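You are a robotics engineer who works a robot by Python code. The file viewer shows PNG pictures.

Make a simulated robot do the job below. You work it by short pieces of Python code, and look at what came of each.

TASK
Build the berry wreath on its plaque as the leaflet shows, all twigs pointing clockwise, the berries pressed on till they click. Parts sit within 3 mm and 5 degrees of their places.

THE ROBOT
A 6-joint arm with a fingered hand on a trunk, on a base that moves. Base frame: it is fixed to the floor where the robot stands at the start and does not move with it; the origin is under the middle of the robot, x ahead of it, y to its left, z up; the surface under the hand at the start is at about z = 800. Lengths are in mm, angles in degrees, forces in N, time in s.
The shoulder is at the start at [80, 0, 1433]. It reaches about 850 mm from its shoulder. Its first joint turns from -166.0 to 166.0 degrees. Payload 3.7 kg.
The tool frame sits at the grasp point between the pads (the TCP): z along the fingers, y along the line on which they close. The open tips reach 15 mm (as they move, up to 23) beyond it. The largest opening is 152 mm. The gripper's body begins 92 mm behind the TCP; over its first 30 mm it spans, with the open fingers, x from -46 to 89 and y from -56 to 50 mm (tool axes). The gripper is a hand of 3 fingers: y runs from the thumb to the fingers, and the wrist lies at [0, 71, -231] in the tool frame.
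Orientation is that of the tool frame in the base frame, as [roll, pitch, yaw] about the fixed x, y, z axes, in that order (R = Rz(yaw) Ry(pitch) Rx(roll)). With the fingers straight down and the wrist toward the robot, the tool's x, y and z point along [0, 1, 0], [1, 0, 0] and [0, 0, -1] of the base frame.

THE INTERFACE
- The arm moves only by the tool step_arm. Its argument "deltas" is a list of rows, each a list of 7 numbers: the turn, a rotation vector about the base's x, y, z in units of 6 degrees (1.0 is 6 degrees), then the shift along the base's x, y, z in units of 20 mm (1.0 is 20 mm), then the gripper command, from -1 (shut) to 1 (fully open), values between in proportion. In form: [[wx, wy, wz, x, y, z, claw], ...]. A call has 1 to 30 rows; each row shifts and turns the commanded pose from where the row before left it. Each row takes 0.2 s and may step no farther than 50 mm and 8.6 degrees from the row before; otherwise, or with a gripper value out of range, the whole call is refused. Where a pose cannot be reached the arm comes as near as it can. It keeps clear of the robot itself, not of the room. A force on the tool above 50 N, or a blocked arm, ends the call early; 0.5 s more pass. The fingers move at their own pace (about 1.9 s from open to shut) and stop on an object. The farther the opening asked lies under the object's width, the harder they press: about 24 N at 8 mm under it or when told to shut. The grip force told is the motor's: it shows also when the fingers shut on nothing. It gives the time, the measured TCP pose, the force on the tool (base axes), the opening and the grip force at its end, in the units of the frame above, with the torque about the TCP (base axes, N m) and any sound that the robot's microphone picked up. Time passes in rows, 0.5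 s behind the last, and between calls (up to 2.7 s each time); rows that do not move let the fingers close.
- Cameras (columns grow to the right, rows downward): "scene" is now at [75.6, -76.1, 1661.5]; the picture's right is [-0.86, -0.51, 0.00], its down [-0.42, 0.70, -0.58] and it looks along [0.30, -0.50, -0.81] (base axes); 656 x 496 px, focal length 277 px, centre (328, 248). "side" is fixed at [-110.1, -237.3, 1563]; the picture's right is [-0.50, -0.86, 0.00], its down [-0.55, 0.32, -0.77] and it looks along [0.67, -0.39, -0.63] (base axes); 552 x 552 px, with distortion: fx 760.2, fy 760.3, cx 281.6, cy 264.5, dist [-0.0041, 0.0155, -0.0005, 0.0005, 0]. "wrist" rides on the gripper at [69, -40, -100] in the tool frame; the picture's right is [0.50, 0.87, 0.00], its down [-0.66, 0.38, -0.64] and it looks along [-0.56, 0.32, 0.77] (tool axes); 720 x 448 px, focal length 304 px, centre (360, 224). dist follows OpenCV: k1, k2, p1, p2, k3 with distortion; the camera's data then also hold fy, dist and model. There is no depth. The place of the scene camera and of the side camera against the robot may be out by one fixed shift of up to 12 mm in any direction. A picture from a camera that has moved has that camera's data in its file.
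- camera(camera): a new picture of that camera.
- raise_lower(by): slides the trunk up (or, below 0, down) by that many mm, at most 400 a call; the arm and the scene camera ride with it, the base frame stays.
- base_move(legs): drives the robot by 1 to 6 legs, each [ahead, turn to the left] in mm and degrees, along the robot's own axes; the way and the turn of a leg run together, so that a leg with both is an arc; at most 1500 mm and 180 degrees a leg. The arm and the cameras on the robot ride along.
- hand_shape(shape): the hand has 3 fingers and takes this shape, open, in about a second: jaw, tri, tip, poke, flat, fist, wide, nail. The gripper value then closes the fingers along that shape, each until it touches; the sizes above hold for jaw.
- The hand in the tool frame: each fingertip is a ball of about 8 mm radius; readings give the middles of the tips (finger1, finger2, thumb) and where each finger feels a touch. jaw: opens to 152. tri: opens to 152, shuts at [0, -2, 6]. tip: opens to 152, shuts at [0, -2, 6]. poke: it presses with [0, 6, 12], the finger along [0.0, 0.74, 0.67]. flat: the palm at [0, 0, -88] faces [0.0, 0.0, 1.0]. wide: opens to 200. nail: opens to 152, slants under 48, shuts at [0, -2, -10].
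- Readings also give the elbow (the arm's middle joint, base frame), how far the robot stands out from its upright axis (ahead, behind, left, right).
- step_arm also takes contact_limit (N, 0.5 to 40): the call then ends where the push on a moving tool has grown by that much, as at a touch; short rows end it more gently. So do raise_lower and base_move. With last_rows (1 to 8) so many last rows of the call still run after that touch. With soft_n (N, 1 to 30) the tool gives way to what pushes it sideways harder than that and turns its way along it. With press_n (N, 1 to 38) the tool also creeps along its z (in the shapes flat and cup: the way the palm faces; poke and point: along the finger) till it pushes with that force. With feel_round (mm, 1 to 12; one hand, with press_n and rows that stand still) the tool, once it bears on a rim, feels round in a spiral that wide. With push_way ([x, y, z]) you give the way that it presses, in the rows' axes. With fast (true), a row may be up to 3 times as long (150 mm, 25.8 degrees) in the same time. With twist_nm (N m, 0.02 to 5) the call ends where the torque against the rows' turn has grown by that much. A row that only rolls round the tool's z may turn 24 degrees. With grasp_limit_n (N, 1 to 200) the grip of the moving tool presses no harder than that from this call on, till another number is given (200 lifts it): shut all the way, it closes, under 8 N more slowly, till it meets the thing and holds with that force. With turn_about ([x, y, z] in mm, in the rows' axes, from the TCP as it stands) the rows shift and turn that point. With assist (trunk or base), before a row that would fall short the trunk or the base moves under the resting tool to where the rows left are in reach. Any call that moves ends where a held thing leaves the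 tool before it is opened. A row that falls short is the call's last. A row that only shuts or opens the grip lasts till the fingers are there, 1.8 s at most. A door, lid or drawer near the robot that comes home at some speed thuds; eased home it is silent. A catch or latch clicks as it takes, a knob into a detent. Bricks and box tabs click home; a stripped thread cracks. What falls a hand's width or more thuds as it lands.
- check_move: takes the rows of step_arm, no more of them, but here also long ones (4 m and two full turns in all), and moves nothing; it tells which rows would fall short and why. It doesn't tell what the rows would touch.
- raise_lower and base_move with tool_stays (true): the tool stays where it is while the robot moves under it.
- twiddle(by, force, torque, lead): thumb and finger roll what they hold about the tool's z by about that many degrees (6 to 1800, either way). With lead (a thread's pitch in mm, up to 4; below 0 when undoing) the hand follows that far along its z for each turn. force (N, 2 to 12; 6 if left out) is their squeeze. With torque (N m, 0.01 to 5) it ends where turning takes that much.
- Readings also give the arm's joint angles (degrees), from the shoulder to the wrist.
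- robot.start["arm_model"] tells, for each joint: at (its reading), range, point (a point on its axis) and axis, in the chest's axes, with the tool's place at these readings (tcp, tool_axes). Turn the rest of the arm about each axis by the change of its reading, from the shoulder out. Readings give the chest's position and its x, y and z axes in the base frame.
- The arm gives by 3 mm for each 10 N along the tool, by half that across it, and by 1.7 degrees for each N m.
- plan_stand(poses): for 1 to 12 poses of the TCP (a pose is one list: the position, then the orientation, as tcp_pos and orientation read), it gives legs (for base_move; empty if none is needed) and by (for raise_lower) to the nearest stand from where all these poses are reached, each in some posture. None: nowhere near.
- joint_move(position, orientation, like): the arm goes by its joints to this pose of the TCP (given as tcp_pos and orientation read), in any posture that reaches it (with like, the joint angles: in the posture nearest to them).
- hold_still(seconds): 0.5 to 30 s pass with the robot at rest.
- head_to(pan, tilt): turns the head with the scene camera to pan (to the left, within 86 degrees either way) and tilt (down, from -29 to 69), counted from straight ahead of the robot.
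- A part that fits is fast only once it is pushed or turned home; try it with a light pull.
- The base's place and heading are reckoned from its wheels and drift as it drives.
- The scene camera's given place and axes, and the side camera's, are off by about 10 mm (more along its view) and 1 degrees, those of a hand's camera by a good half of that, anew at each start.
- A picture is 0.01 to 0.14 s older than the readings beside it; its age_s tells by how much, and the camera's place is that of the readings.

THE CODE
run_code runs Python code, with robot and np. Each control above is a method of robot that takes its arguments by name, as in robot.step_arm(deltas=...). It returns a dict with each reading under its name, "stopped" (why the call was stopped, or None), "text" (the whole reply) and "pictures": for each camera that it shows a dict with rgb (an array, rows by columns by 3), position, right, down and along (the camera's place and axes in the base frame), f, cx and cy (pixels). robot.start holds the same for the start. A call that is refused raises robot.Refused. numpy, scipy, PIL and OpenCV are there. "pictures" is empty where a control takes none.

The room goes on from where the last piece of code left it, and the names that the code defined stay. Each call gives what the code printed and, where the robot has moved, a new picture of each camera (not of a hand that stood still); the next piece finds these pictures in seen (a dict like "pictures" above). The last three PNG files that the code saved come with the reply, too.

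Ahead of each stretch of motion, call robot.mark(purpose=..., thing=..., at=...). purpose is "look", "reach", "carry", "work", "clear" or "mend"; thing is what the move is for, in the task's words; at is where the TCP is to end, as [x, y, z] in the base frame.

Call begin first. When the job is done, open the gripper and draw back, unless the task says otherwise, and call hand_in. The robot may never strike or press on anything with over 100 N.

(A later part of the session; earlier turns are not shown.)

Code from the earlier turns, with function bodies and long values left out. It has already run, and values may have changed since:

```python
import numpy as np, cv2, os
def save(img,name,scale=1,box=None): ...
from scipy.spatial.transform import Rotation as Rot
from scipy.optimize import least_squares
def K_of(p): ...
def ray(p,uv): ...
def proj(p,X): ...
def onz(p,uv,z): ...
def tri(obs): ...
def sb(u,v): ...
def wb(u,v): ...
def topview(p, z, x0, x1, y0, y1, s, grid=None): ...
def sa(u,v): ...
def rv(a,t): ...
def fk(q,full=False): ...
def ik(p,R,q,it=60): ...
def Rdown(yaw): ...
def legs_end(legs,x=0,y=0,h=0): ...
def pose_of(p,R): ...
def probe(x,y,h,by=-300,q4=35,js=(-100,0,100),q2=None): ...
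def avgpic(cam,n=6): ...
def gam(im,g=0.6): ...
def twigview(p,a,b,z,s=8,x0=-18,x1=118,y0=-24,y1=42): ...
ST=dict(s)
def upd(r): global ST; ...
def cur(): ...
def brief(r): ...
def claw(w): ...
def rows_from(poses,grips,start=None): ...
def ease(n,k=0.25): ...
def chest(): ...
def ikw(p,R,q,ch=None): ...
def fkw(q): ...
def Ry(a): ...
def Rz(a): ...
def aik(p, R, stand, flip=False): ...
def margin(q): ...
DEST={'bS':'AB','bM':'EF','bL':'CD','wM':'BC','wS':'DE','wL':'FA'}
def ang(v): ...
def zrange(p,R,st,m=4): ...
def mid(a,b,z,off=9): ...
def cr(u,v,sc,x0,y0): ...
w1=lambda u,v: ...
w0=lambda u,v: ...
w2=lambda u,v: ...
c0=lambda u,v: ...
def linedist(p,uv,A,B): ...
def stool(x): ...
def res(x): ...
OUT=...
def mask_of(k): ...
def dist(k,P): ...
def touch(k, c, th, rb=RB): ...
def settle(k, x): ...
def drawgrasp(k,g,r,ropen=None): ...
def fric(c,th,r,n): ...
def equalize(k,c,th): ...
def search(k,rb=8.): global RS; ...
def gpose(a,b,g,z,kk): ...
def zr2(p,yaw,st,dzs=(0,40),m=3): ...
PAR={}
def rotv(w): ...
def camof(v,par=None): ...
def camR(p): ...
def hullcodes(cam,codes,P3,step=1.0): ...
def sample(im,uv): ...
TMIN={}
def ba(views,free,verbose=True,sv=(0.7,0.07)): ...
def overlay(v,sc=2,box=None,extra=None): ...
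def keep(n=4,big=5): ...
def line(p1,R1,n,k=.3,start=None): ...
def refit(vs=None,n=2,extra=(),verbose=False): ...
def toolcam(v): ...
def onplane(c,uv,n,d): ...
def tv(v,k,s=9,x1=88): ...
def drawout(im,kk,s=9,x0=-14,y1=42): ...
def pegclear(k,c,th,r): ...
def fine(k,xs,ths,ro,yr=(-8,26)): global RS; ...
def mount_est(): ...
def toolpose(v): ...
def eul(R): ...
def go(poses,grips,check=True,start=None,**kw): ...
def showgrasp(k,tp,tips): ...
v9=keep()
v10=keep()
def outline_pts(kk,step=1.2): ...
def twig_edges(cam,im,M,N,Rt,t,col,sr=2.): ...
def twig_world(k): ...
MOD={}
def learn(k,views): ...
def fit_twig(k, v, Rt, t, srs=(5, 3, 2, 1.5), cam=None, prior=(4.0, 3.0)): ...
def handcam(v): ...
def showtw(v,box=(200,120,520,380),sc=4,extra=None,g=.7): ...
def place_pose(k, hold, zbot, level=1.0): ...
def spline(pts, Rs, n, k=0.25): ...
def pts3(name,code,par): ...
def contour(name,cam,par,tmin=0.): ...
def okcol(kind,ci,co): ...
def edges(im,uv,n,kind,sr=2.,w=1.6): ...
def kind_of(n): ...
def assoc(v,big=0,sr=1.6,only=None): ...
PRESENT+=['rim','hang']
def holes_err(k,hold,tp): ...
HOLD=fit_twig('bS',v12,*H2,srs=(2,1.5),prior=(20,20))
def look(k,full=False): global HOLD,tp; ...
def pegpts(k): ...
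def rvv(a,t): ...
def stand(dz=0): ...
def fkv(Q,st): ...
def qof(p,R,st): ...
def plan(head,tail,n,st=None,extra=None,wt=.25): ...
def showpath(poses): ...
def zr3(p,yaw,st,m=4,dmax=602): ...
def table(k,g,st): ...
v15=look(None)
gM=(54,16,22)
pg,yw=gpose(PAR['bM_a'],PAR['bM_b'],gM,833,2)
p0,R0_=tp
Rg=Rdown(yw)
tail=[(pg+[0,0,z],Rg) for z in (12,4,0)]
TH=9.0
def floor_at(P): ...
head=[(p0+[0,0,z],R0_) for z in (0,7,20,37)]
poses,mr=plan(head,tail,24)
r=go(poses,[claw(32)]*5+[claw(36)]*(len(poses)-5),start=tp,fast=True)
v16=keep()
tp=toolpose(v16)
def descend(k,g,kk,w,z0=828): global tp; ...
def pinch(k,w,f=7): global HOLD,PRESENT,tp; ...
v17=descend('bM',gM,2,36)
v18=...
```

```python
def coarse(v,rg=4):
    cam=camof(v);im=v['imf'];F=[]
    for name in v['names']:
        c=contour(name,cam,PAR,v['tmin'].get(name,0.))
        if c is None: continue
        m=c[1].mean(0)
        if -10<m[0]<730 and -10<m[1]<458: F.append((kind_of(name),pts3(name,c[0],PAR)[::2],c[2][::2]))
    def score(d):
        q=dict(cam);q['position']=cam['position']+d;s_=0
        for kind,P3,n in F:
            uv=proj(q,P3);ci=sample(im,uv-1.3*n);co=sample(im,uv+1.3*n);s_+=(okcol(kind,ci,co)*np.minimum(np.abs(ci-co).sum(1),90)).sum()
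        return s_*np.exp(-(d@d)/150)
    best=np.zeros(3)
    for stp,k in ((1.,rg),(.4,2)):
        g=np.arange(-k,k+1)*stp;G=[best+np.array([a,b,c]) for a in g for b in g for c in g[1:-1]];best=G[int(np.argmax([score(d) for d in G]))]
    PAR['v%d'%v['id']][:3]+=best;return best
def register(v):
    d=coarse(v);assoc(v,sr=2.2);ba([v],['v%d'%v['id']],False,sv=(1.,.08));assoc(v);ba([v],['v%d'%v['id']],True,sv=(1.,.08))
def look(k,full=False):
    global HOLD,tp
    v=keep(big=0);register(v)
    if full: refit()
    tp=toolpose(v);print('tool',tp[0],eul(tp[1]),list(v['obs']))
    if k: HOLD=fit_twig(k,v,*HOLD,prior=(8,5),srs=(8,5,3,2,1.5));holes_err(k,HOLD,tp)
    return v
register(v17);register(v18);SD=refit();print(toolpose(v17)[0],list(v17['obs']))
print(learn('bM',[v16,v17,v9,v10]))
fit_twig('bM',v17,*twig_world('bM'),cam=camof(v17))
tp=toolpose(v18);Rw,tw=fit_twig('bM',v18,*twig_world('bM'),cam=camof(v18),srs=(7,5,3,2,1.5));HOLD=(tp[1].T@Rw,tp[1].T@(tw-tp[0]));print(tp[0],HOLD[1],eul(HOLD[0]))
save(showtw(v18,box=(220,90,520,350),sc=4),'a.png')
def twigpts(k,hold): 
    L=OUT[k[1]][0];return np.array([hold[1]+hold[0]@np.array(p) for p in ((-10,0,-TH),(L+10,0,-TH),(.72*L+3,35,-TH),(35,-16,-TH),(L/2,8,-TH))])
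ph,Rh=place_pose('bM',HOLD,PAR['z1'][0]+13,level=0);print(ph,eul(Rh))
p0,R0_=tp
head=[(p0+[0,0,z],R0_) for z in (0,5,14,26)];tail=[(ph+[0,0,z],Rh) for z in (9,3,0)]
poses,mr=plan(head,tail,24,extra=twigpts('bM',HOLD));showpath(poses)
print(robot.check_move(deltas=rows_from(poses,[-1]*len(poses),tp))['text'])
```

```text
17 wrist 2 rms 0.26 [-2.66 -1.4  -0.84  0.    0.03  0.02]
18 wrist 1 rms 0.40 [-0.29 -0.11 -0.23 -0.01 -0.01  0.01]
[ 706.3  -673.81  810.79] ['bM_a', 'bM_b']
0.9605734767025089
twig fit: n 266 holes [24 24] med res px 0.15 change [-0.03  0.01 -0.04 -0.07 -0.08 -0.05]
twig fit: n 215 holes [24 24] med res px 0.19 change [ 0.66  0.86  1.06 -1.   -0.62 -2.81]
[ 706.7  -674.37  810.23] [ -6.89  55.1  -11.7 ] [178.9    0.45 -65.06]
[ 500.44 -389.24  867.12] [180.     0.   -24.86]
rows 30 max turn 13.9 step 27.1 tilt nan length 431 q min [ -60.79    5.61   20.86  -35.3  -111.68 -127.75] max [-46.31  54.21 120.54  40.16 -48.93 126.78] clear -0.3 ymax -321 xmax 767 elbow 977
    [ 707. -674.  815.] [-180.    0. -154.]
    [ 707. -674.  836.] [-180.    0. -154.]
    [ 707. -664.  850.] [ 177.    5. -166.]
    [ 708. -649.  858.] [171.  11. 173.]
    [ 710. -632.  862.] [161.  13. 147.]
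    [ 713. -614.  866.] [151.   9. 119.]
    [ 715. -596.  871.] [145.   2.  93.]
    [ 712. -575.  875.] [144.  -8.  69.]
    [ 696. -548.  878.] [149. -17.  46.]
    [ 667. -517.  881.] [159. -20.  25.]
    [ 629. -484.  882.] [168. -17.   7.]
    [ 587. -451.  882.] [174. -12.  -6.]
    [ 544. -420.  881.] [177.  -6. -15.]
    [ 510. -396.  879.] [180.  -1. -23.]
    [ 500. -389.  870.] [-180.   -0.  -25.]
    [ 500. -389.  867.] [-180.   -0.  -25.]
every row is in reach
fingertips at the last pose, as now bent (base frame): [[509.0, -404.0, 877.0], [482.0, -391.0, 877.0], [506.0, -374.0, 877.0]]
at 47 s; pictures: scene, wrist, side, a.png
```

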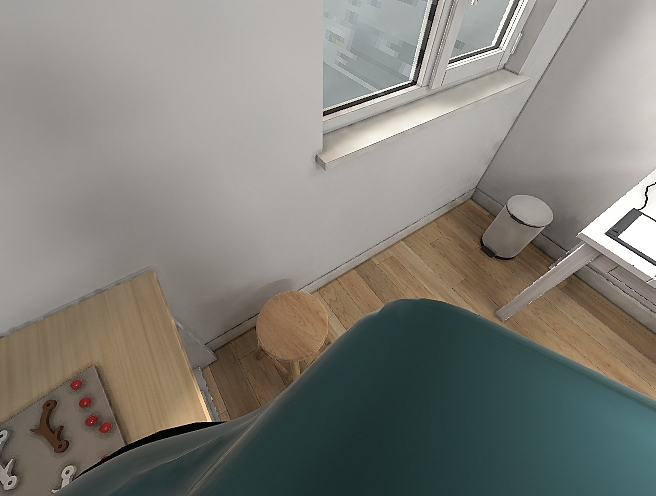

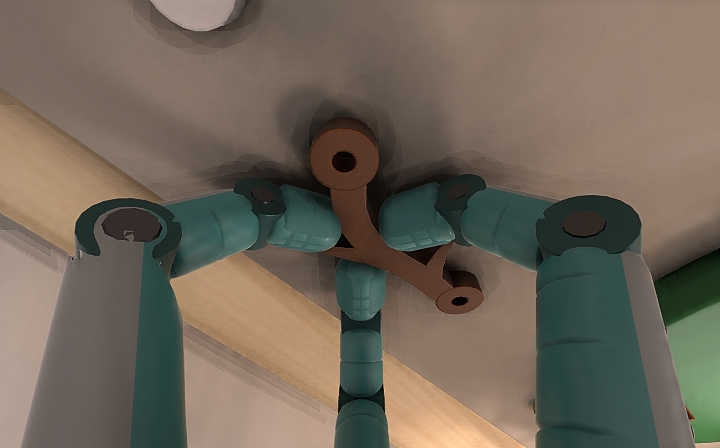

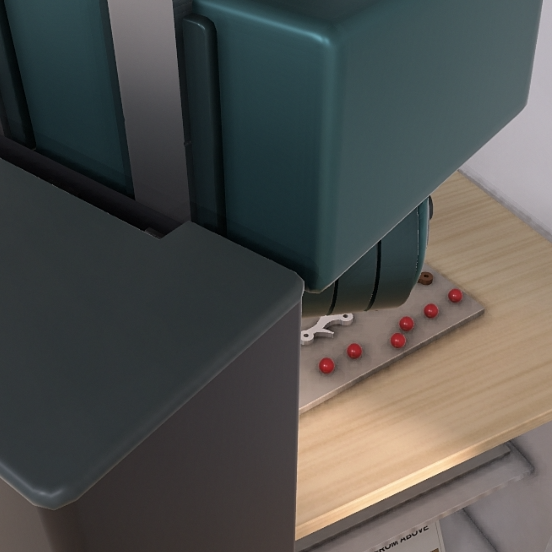

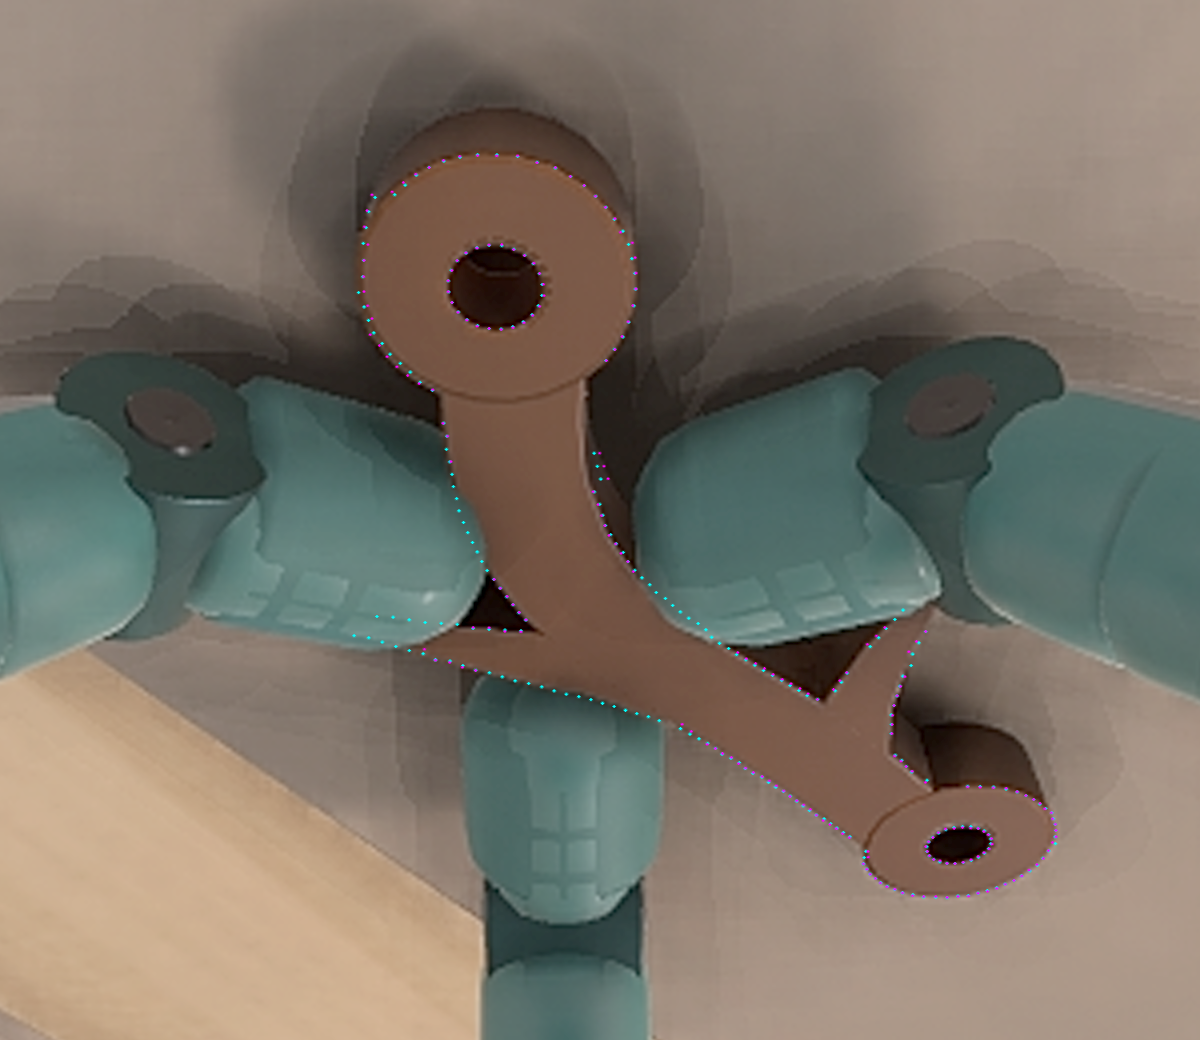

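```python
robot.mark(purpose='carry',thing='middle brown twig',at=[float(ph[0]),float(ph[1]),829])
r=go(poses,-1,start=tp,fast=True)
v19=look('bM',True)
save(showtw(v19,box=(100,40,620,420),sc=3,extra=pegpts('bM')),'a.png')
```

```text
{'stopped': None, 'time_s': 53.2, 'tcp_pos': [498.7, -389.0, 865.5], 'orientation': [179.8, 0.0, -24.8], 'wrist_force': [-0.1, -0.3, 0.3], 'moment': [0.0, -0.03, 0.05], 'grip_width': 18.9, 'grasp_force': 6.8, 'fingertips': [[15.2, 9.4, -10.5], [-15.2, 9.8, -10.3], [-0.1, -17.0, -11.0]], 'joint angles': [-61.0, 5.3, 0.0, 119.4, 39.5, -106.1, 125.2]}
   touch: [[7.6, 7.9, -5.6], [-8.3, 9.0, -5.9], [1.9, -12.1, -8.4]] | joints allow a turn about the tool's z of: [50.0, -10.0] | chest position: [140.6, -340.6, 1313.0]
19 wrist 3 rms 0.67 [ 0.08 -0.52  0.71  0.    0.   -0.07]
tool [ 498.64 -389.08  865.88] [179.75   0.03 -24.81] ['pE', 'pF', 'rim']
twig fit: n 215 holes [24 24] med res px 0.29 change [-1.21  0.31 -1.33 -0.62 -0.5   0.4 ]
hole-peg (dx,dy,height over tip) [-2.51 -0.79 10.06] [-2.85 -0.26 11.11] tilt [-1.81 -0.71]
at 53 s; pictures: scene, wrist, side, a.png
```

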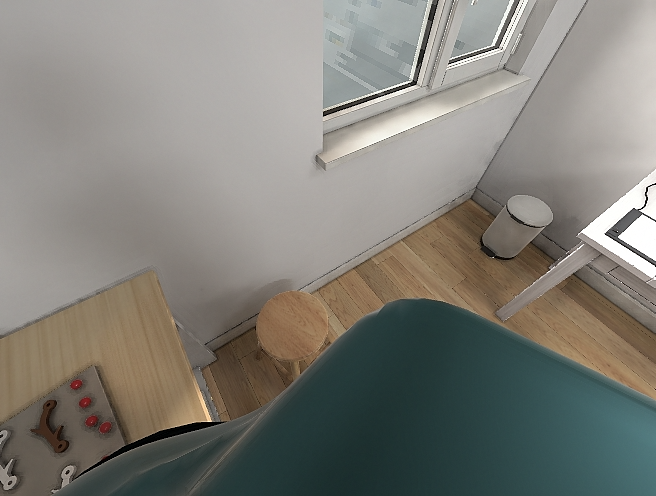

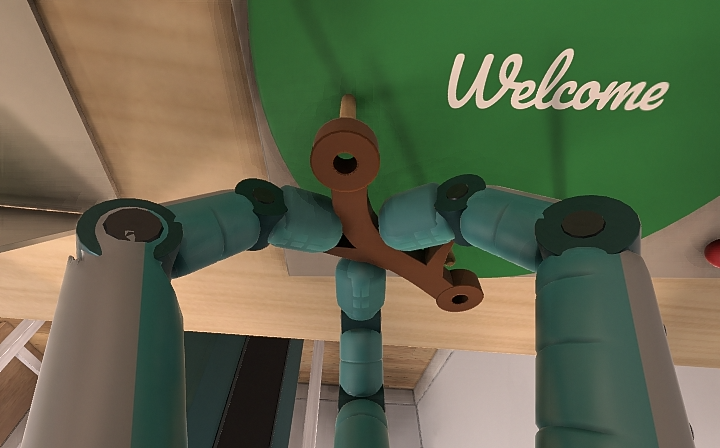

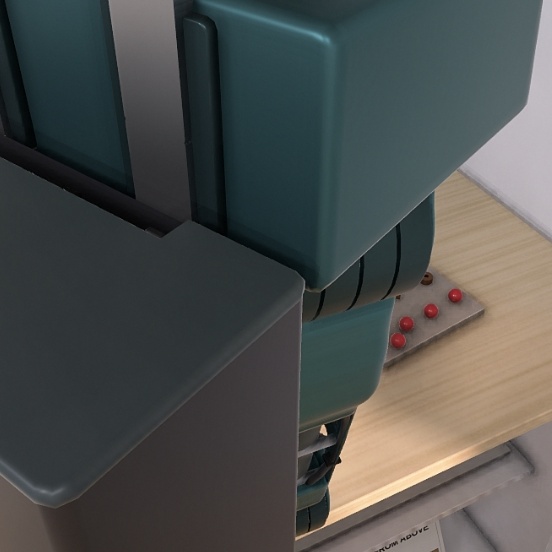

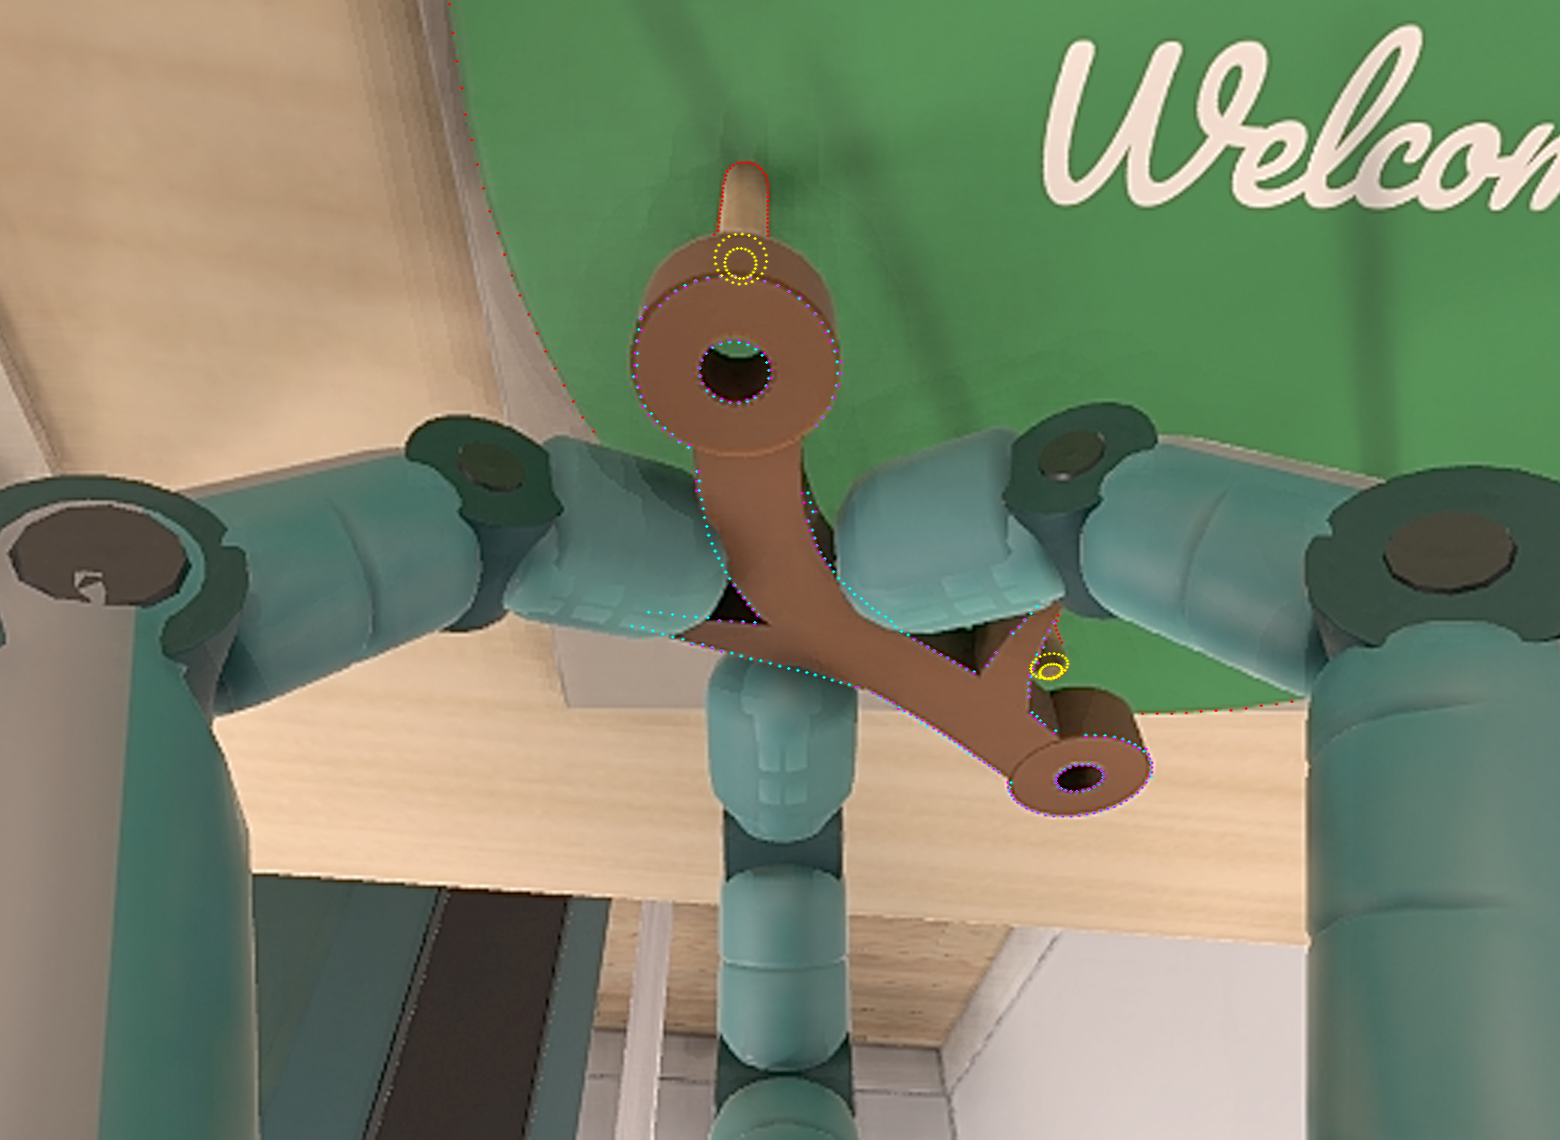

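```python
def fit_twig(k,v,Rt,t,srs=(5,3,2,1.5),cam=None,prior=(4.,3.),dil=0.5,quiet=False):
    cam=handcam(v) if cam is None else cam;M,N,h=MOD[k];M3=np.c_[M,np.zeros(len(M))];c=np.array([OUT[k[1]][0]/2,8,0]);R00,c00=Rt,Rt@c+t;x=np.zeros(9)
    pose=lambda x:(R00@rotv(np.radians(x[3:6])),c00+R00@x[:3]-R00@rotv(np.radians(x[3:6]))@c)
    for sr in srs:
        Rt,t=pose(x);xo,n,ok=twig_edges(cam,v['imf'],M,N,Rt,t,k[0],sr)
        facing=((cam['position']-(M3@Rt.T+t))*(np.c_[N,np.zeros(len(M))]@Rt.T)).sum(1)>0
        cls=np.where(h,0,np.where(facing,1,2))
        def res(x):
            R_,t_=pose(x);return np.r_[(((proj(cam,M3[ok]@R_.T+t_)-xo[ok])*n[ok]).sum(1)+x[6+cls[ok]])/.3,x[2]/prior[1],x[3:5]/prior[0],x[6:]/dil*3]
        s_=least_squares(res,x,loss='cauchy',f_scale=max(1,sr/1.5));x=s_.x
    Rt,t=pose(x);v['tw']=(xo[ok],proj(cam,M3@Rt.T+t))
    sd=np.sqrt(np.diag(np.linalg.inv(s_.jac.T@s_.jac)))
    if not quiet: print('twig fit: n',ok.sum(),'holes',(ok&h)[-48:].reshape(2,24).sum(1),'med px %.2f'%(np.median(np.abs(s_.fun))*.3),'change',x,'sd',sd[:6])
    return Rt,t
for d in (.01,.5,3):
    H_=fit_twig('bM',v19,*HOLD,dil=d,srs=(2,1.5),prior=(8,5));holes_err('bM',H_,tp)
    fit_twig('bM',v17,*twig_world('bM'),cam=camof(v17),dil=d,srs=(2,1.5));fit_twig('bM',v16,*twig_world('bM'),cam=camof(v16),dil=d,srs=(2,1.5))
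```

```text
twig fit: n 216 holes [24 24] med px 0.29 change [-0.01  0.   -0.02 -0.05  0.01 -0.    0.   -0.   -0.  ] sd [0.1  0.05 0.13 0.21 0.11 0.05]
hole-peg (dx,dy,height over tip) [-2.52 -0.8  10.05] [-2.86 -0.27 11.09] tilt [-1.86 -0.7 ]
twig fit: n 266 holes [24 24] med px 0.14 change [-0.    0.   -0.01 -0.06 -0.08 -0.05 -0.    0.    0.  ] sd [0.07 0.05 0.1  0.14 0.1  0.04]
twig fit: n 236 holes [24 24] med px 0.16 change [-0.12  0.1  -0.21  0.37  0.23  0.07 -0.   -0.    0.  ] sd [0.11 0.08 0.21 0.25 0.2  0.07]
twig fit: n 215 holes [24 24] med px 0.26 change [ 0.21 -0.17  0.19  0.02 -0.1  -0.1  -0.04 -0.55 -0.02] sd [0.11 0.06 0.15 0.23 0.12 0.05]
hole-peg (dx,dy,height over tip) [-2.29 -0.72 10.18] [-2.55 -0.3  11.38] tilt [-1.78 -0.81]
twig fit: n 266 holes [24 24] med px 0.14 change [-0.04  0.03 -0.07 -0.05 -0.05 -0.04 -0.06  0.04  0.04] sd [0.08 0.05 0.11 0.14 0.1  0.04]
twig fit: n 236 holes [24 24] med px 0.14 change [-0.08  0.06 -0.15  0.26  0.12  0.03 -0.09 -0.02  0.06] sd [0.11 0.08 0.21 0.25 0.2  0.07]
twig fit: n 215 holes [24 24] med px 0.26 change [ 0.22 -0.18  0.2   0.04 -0.1  -0.1  -0.05 -0.57 -0.02] sd [0.11 0.06 0.16 0.22 0.12 0.05]
hole-peg (dx,dy,height over tip) [-2.29 -0.72 10.18] [-2.54 -0.3  11.38] tilt [-1.76 -0.81]
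twig fit: n 266 holes [24 24] med px 0.14 change [-0.05  0.03 -0.07 -0.05 -0.04 -0.04 -0.07  0.05  0.04] sd [0.08 0.05 0.12 0.14 0.1  0.04]
twig fit: n 236 holes [24 24] med px 0.13 change [-0.09  0.06 -0.17  0.26  0.12  0.03 -0.1  -0.04  0.08] sd [0.11 0.08 0.21 0.25 0.19 0.07]
at 53 s; pictures: none, as the robot has not moved
```

```python
def align(k,h=2.5,n=4):
    ph,Rh=place_pose(k,HOLD,PAR['z1'][0]+h);print('aim',ph,eul(Rh))
    r=go(line(ph,Rh,n,start=tp),-1,start=tp);return look(k)
HOLD=fit_twig('bM',v19,*HOLD,srs=(2,1.5),prior=(8,5))
v20=align('bM')
save(showtw(v20,box=(230,70,530,340),sc=4,extra=pegpts('bM')),'a.png')
```

```text
twig fit: n 215 holes [24 24] med px 0.26 change [ 0.21 -0.17  0.19  0.02 -0.1  -0.1  -0.04 -0.55 -0.02] sd [0.11 0.06 0.15 0.23 0.12 0.05]
aim [ 501.11 -388.53  857.98] [179.76   1.99 -25.12]
{'stopped': None, 'time_s': 54.5, 'tcp_pos': [501.6, -389.4, 858.1], 'orientation': [-179.8, 1.7, -25.1], 'wrist_force': [-0.1, 0.1, 0.2], 'moment': [0.01, 0.02, -0.02], 'grip_width': 18.6, 'grasp_force': 7.1, 'fingertips': [[15.2, 9.4, -10.5], [-15.2, 9.8, -10.3], [0.1, -16.1, -9.2]], 'joint angles': [-60.4, 5.9, 0.0, 116.6, 40.3, -105.5, 125.2]}
   touch: [[8.0, 7.8, -6.8], [-8.3, 8.8, -4.6], [1.6, -13.4, -8.6]] | joints allow a turn about the tool's z of: [50.0, -10.0] | chest position: [140.7, -340.6, 1313.0]
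20 wrist 2 rms 0.88 [-0.24 -0.25 -0.02  0.04  0.07 -0.03]
tool [ 501.34 -388.88  858.5 ] [-179.84    1.84  -25.2 ] ['pF', 'rim']
twig fit: n 214 holes [24 24] med px 0.26 change [ 0.23  0.1   0.08 -0.41  0.84  0.24 -0.02 -0.48 -0.  ] sd [0.13 0.07 0.17 0.22 0.13 0.06]
hole-peg (dx,dy,height over tip) [ 0.3  -0.36  3.38] [ 0.22 -0.14  2.76] tilt [-0.38  0.42]
at 54 s; pictures: scene, wrist, side, a.png
```

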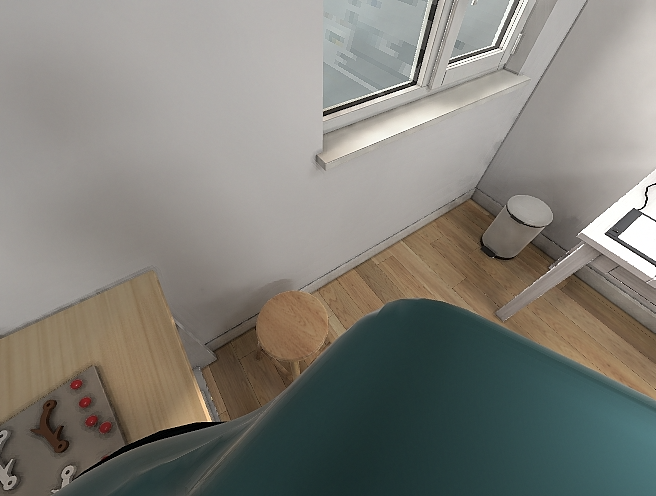

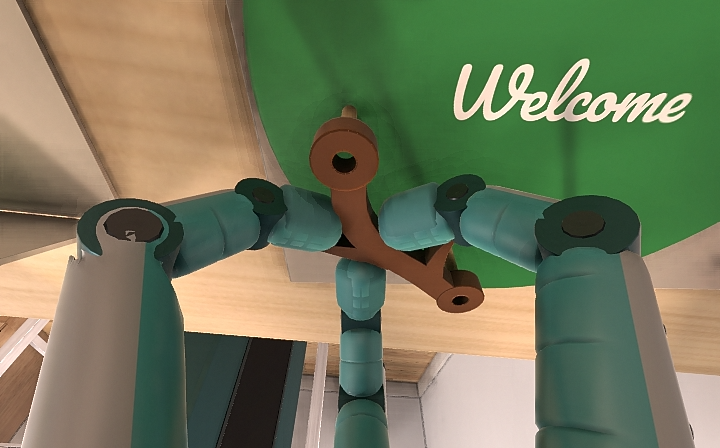

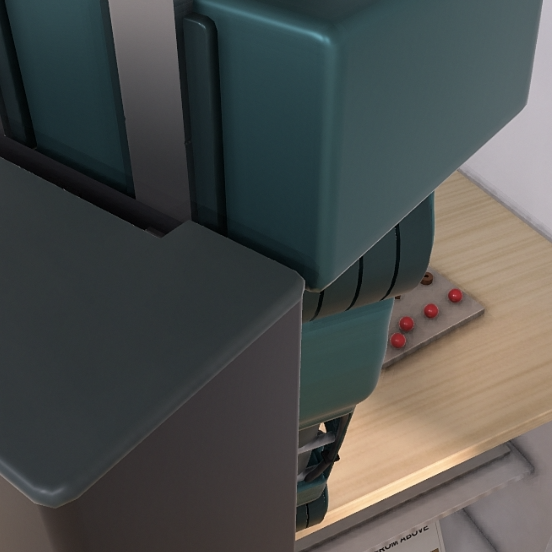

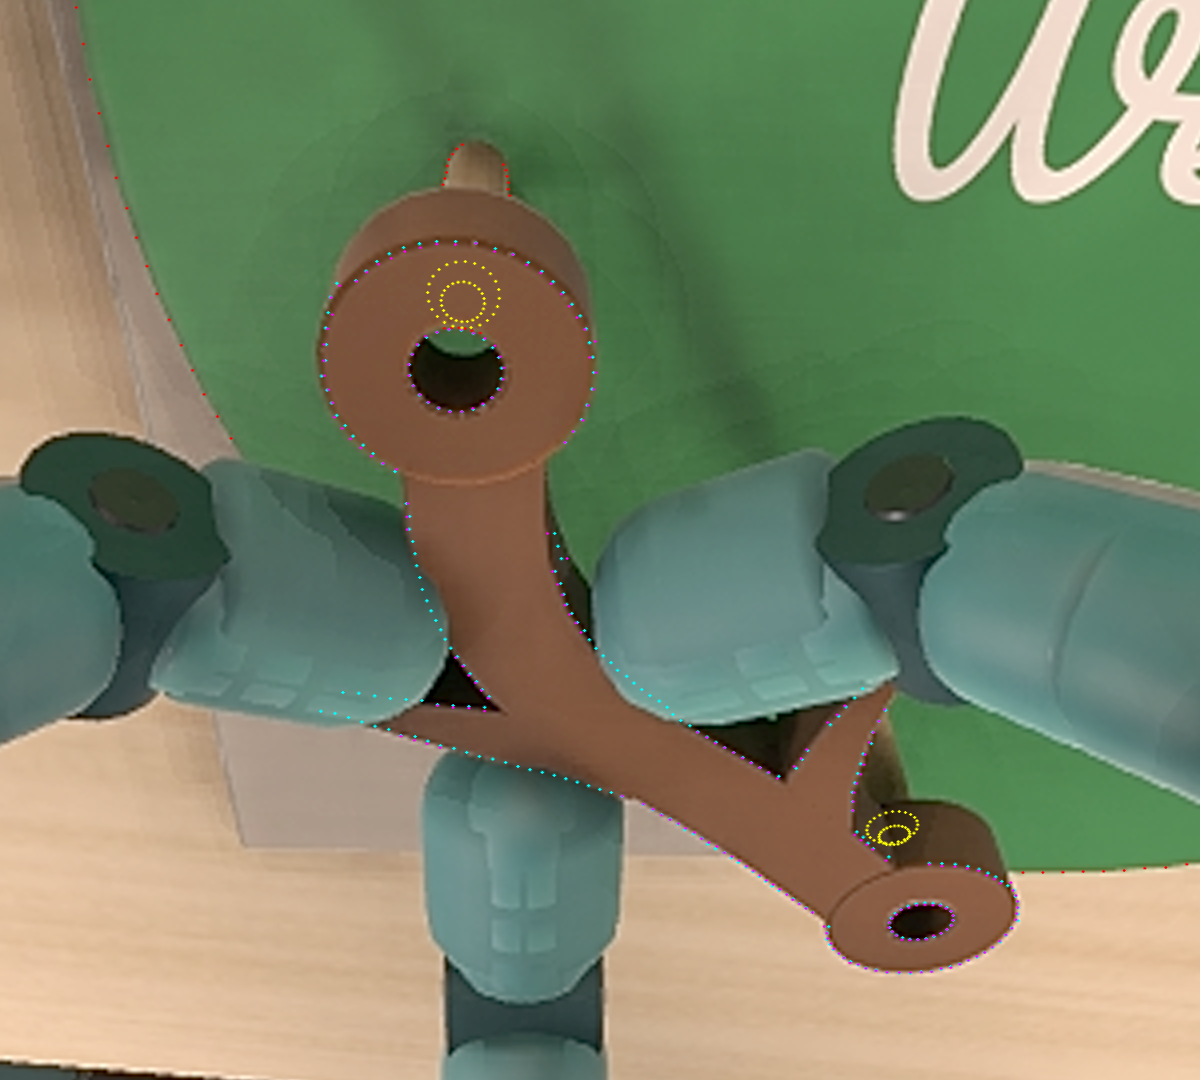

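```python
def insert(k):
    zb=PAR['z0'][0]+(0 if k[0]=='b' else TH)
    ph,Rh=place_pose(k,HOLD,PAR['z1'][0]+1.5)
    w=Rot.from_matrix(Rh@tp[1].T).as_rotvec();w[:2]*=.4;Rh=rotv(w)@tp[1]
    a,b=PAR['p'+DEST[k][0]],PAR['p'+DEST[k][1]];mid_=HOLD[1]+HOLD[0]@np.array([OUT[k[1]][0]/2,0,-TH]);ph=np.r_[(a+b)/2,PAR['z1'][0]+1.5]-Rh@mid_
    low=min((Rh@np.array(t_))[2] for t_ in ST['fingertips'])-8;zend=max(PAR['z0'][0]-low,zb-(Rh@mid_)[2])+.6
    zs=[ph[2],ph[2]-1.5,ph[2]-3,ph[2]-5,ph[2]-8]+list(np.linspace(ph[2]-12,zend+2,4 if k[0]=='b' else 2))+[zend]
    r=go([(np.r_[ph[:2],z],Rh) for z in zs],-1,start=tp,contact_limit=3)
    for g in DEST[k]: TMIN['p'+g]=.45 if k[0]=='b' else .75
    return look(k)
v21=insert('bM')
save(showtw(v21,box=(230,70,530,360),sc=4,extra=pegpts('bM')),'a.png')
```

```text
{'stopped': None, 'time_s': 57.0, 'tcp_pos': [501.5, -387.8, 828.1], 'orientation': [-179.9, 1.7, -25.2], 'wrist_force': [-0.3, -0.9, -0.6], 'moment': [-0.01, -0.02, -0.01], 'grip_width': 18.7, 'grasp_force': 7.2, 'fingertips': [[15.2, 9.4, -10.5], [-15.2, 9.8, -10.3], [0.1, -16.1, -9.2]], 'joint angles': [-60.5, 4.2, 0.0, 112.0, 39.3, -100.5, 121.0]}
   touch: [[8.0, 8.2, -5.7], [-7.7, 9.0, -4.2], [1.3, -11.8, -7.8]] | joints allow a turn about the tool's z of: [50.0, -20.0] | chest position: [140.6, -340.6, 1313.0]
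21 wrist 3 rms 0.63 [-0.4  -0.59  0.81 -0.09 -0.   -0.  ]
tool [ 501.28 -388.7   828.93] [-179.83    1.73  -25.14] ['pE', 'pF', 'rim']
twig fit: n 197 holes [18 17] med px 0.28 change [ 0.28 -0.17  0.49 -0.42 -0.83 -0.26 -0.48 -0.22  0.14] sd [0.11 0.06 0.17 0.23 0.13 0.07]
hole-peg (dx,dy,height over tip) [  0.6   -0.01 -26.28] [  0.71   0.   -25.58] tilt [-0.9  -0.47]
at 57 s; pictures: scene, wrist, side, a.png
```

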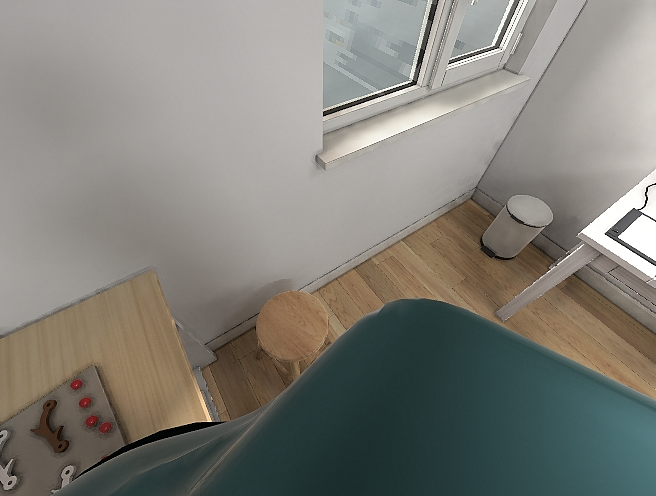

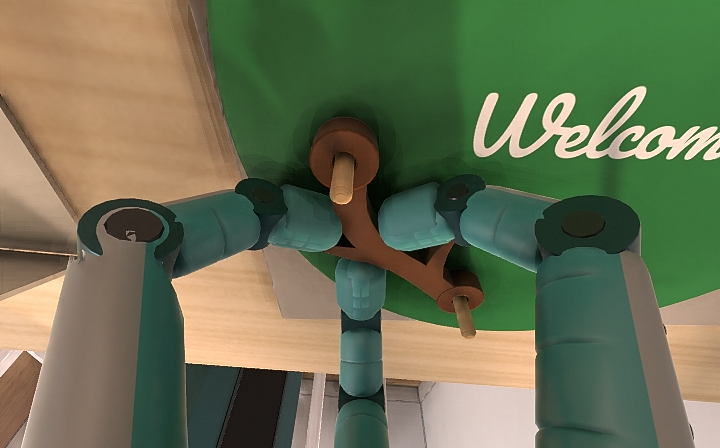

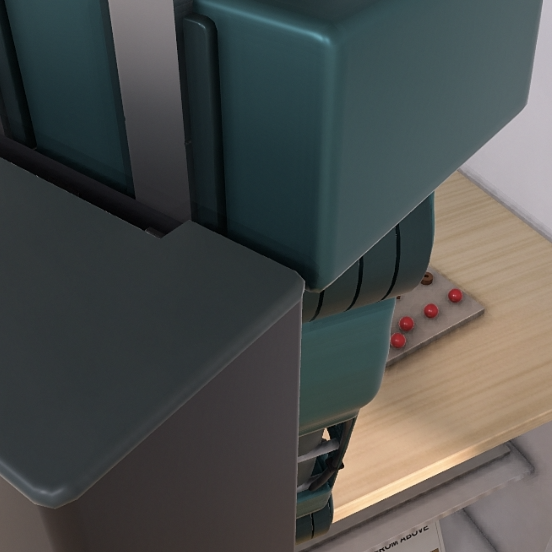

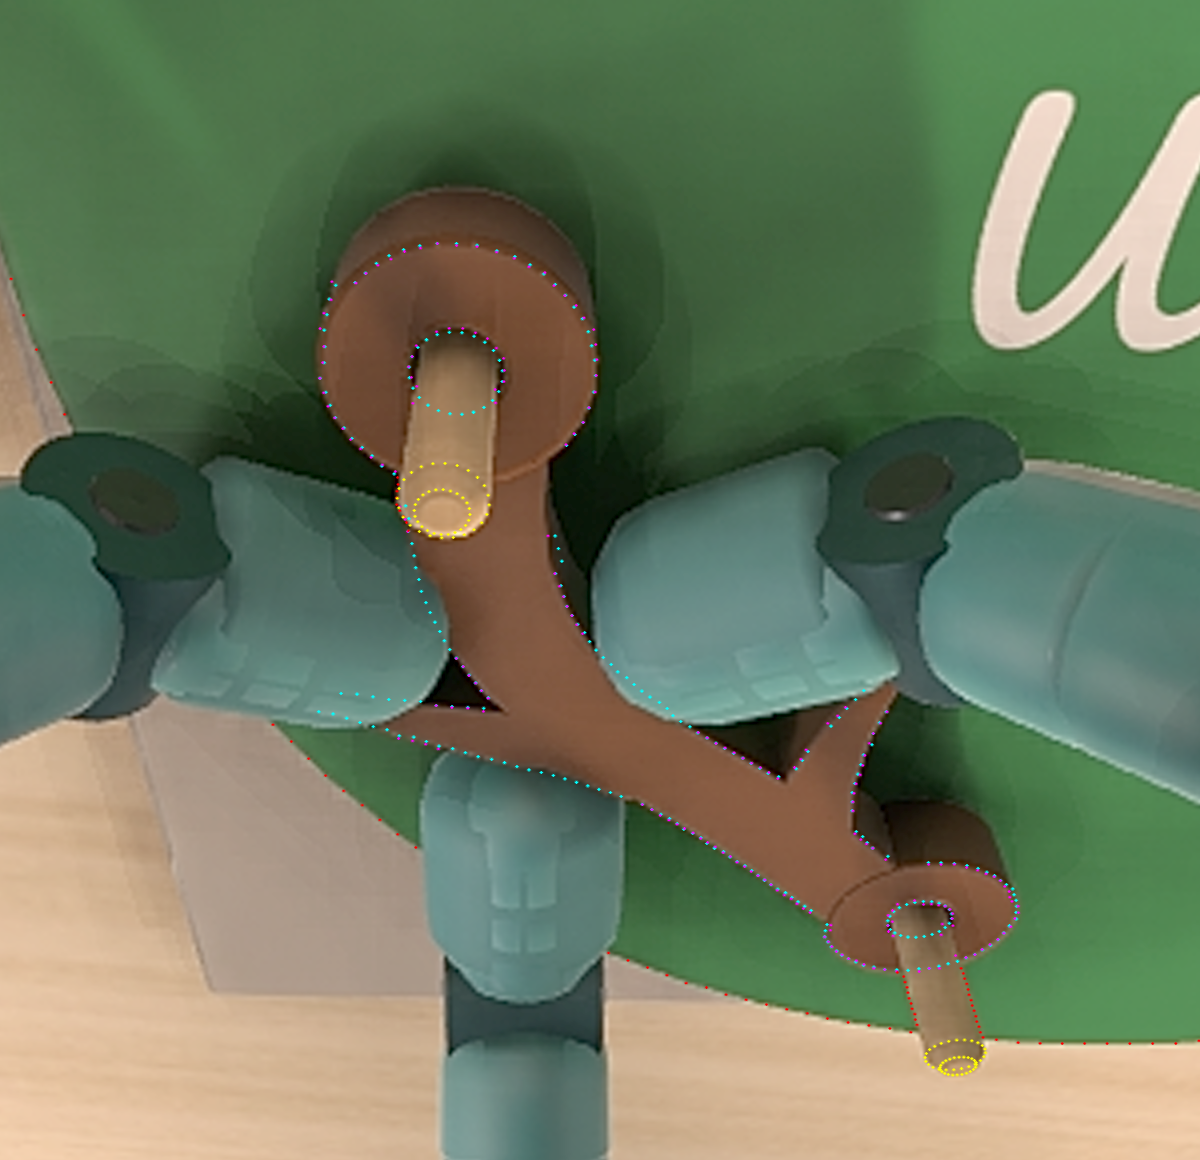

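```python
def release(k,name,w=32):
    robot.mark(purpose='clear',thing=name,at=[float(tp[0][0]),float(tp[0][1]),875])
    r=upd(robot.step_arm(deltas=[[0,0,0,0,0,0.03,claw(w-6)],[0,0,0,0,0,0.03,claw(w)],[0,0,0,0,0,0,claw(w)]]));brief(r)
    v=look(None);a,b=PAR['p'+DEST[k][0]],PAR['p'+DEST[k][1]]
    fit_twig(k,v,Rz(ang(b-a)),np.r_[a,PAR['z0'][0]+TH*(1 if k[0]=='b' else 2)],cam=camof(v));return v
v22=release('bM','middle brown twig',34)
print(fine('L',np.arange(56,66,1.),np.arange(10,36,3),26,(12,28)))
for g in ((60,21,24),(61,21.3,19),(62,21.5,15)): table('bL',g,stand())
```

```text
{'stopped': None, 'time_s': 58.7, 'tcp_pos': [501.1, -387.3, 829.6], 'orientation': [-179.8, 1.7, -25.1], 'wrist_force': [0.3, -1.2, 0.2], 'moment': [-0.01, 0.02, 0.0], 'grip_width': 33.8, 'grasp_force': 0.1, 'fingertips': [[22.1, 12.9, -10.5], [-21.3, 13.2, -10.0], [-0.3, -25.2, -10.6]], 'joint angles': [-60.6, 4.1, 0.0, 112.4, 39.3, -100.7, 121.2]}
   joints allow a turn about the tool's z of: [50.0, -20.0] | chest position: [140.6, -340.5, 1313.0]
22 wrist 3 rms 0.72 [-0.14 -0.23 -1.23 -0.02  0.02  0.03]
tool [ 501.   -387.94  830.3 ] [-179.85    1.67  -25.24] ['pE', 'pF', 'rim']
twig fit: n 251 holes [20 16] med px 0.31 change [ 0.6  -0.3   0.64 -1.11 -0.72  0.02 -0.31  0.11 -0.15] sd [0.09 0.05 0.15 0.15 0.12 0.06]
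[[ 59.    21.25  25.    18.13   1.2    3.36  13.01  24.   -13.03 -21.35  13.14]
 [ 60.    21.5   22.    18.27   1.2    4.83  23.01  22.34  47.8  -18.22  16.14]
 [ 60.    21.5   25.    17.93   0.2    4.18   9.74  23.81  25.16 -18.54  13.19]
 [ 61.    21.75  19.    18.53   1.2    4.41  27.61  20.7   50.62 -14.51  19.14]
 [ 61.    21.5   22.    18.2    0.     5.19  22.39  21.97  46.94 -18.36  16.21]
 [ 61.    21.25  25.    18.     1.2    5.2   15.92  23.16  43.48 -20.58  13.33]
 [ 61.    22.    28.    18.4    0.4    4.04  46.41  25.14 -72.34 -21.55   4.96]
 [ 62.    21.75  19.    18.53   0.2    4.77  25.35  20.37  49.81 -15.25  19.2 ]
 [ 62.    21.5   22.    18.2    1.     5.55  22.09  21.59  46.06 -15.69  16.35]
 [ 62.    22.75  28.    18.4    1.2    4.87  57.52  25.33 -68.17 -24.34  -9.08]
 [ 62.    22.25  31.    19.2    0.6    4.11  58.76  24.91 -67.7  -25.19 -10.28]
 [ 63.    21.75  16.    18.93   0.4    4.22  32.42  18.55  52.26 -12.39  22.2 ]
 [ 63.    21.5   19.    18.53   1.     4.98  25.61  19.81  49.53 -13.78  19.37]
 [ 63.    23.    31.    19.13   1.2    5.05  57.04  23.89 -65.72 -27.23 -10.47]
 [ 63.    23.    34.    20.     0.4    4.32  52.37  22.61 -53.81 -27.68 -14.64]
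 [ 64.    22.    13.    19.33   0.6    4.02  38.78  16.99  55.24  -7.85  25.14]
 [ 64.    21.75  16.    18.87   0.8    4.72  31.46  18.28  52.6  -12.23  22.36]
 [ 65.    22.25  10.    19.73   0.8    3.79  39.41  15.45  56.17  -7.92  28.06]
 [ 65.    22.    13.    19.2    0.4    4.56  36.4   16.76  55.6   -9.23  25.25]]
bL (60, 21, 24) 0 pick -32 (1165, 1190, 76) (1195, 1220, 76) place -152 (1265, 1480, -130) (1260, 1480, -135)
bL (60, 21, 24) 1 pick 88 None None place -32 (1300, 1480, 95) (1340, 1480, 97)
bL (60, 21, 24) 2 pick -152 (1165, 1385, -162) (1145, 1415, -163) place 88 (1465, 1480, -15) None
bL (61, 21.3, 19) 0 pick -37 (1155, 1210, 81) (1185, 1240, 81) place -157 (1265, 1480, -125) (1260, 1480, -130)
bL (61, 21.3, 19) 1 pick 83 None None place -37 (1285, 1480, 100) (1320, 1480, 103)
bL (61, 21.3, 19) 2 pick -157 (1160, 1380, -156) (1145, 1410, -157) place 83 (1465, 1480, -11) None
bL (62, 21.5, 15) 0 pick -41 (1145, 1220, 85) (1175, 1250, 85) place -161 (1265, 1480, -122) (1260, 1480, -127)
bL (62, 21.5, 15) 1 pick 79 None None place -41 (1270, 1480, 104) (1310, 1480, 107)
bL (62, 21.5, 15) 2 pick -161 (1160, 1375, -151) (1140, 1405, -153) place 79 (1465, 1480, -8) None
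at 59 s; pictures: scene, wrist, side
```

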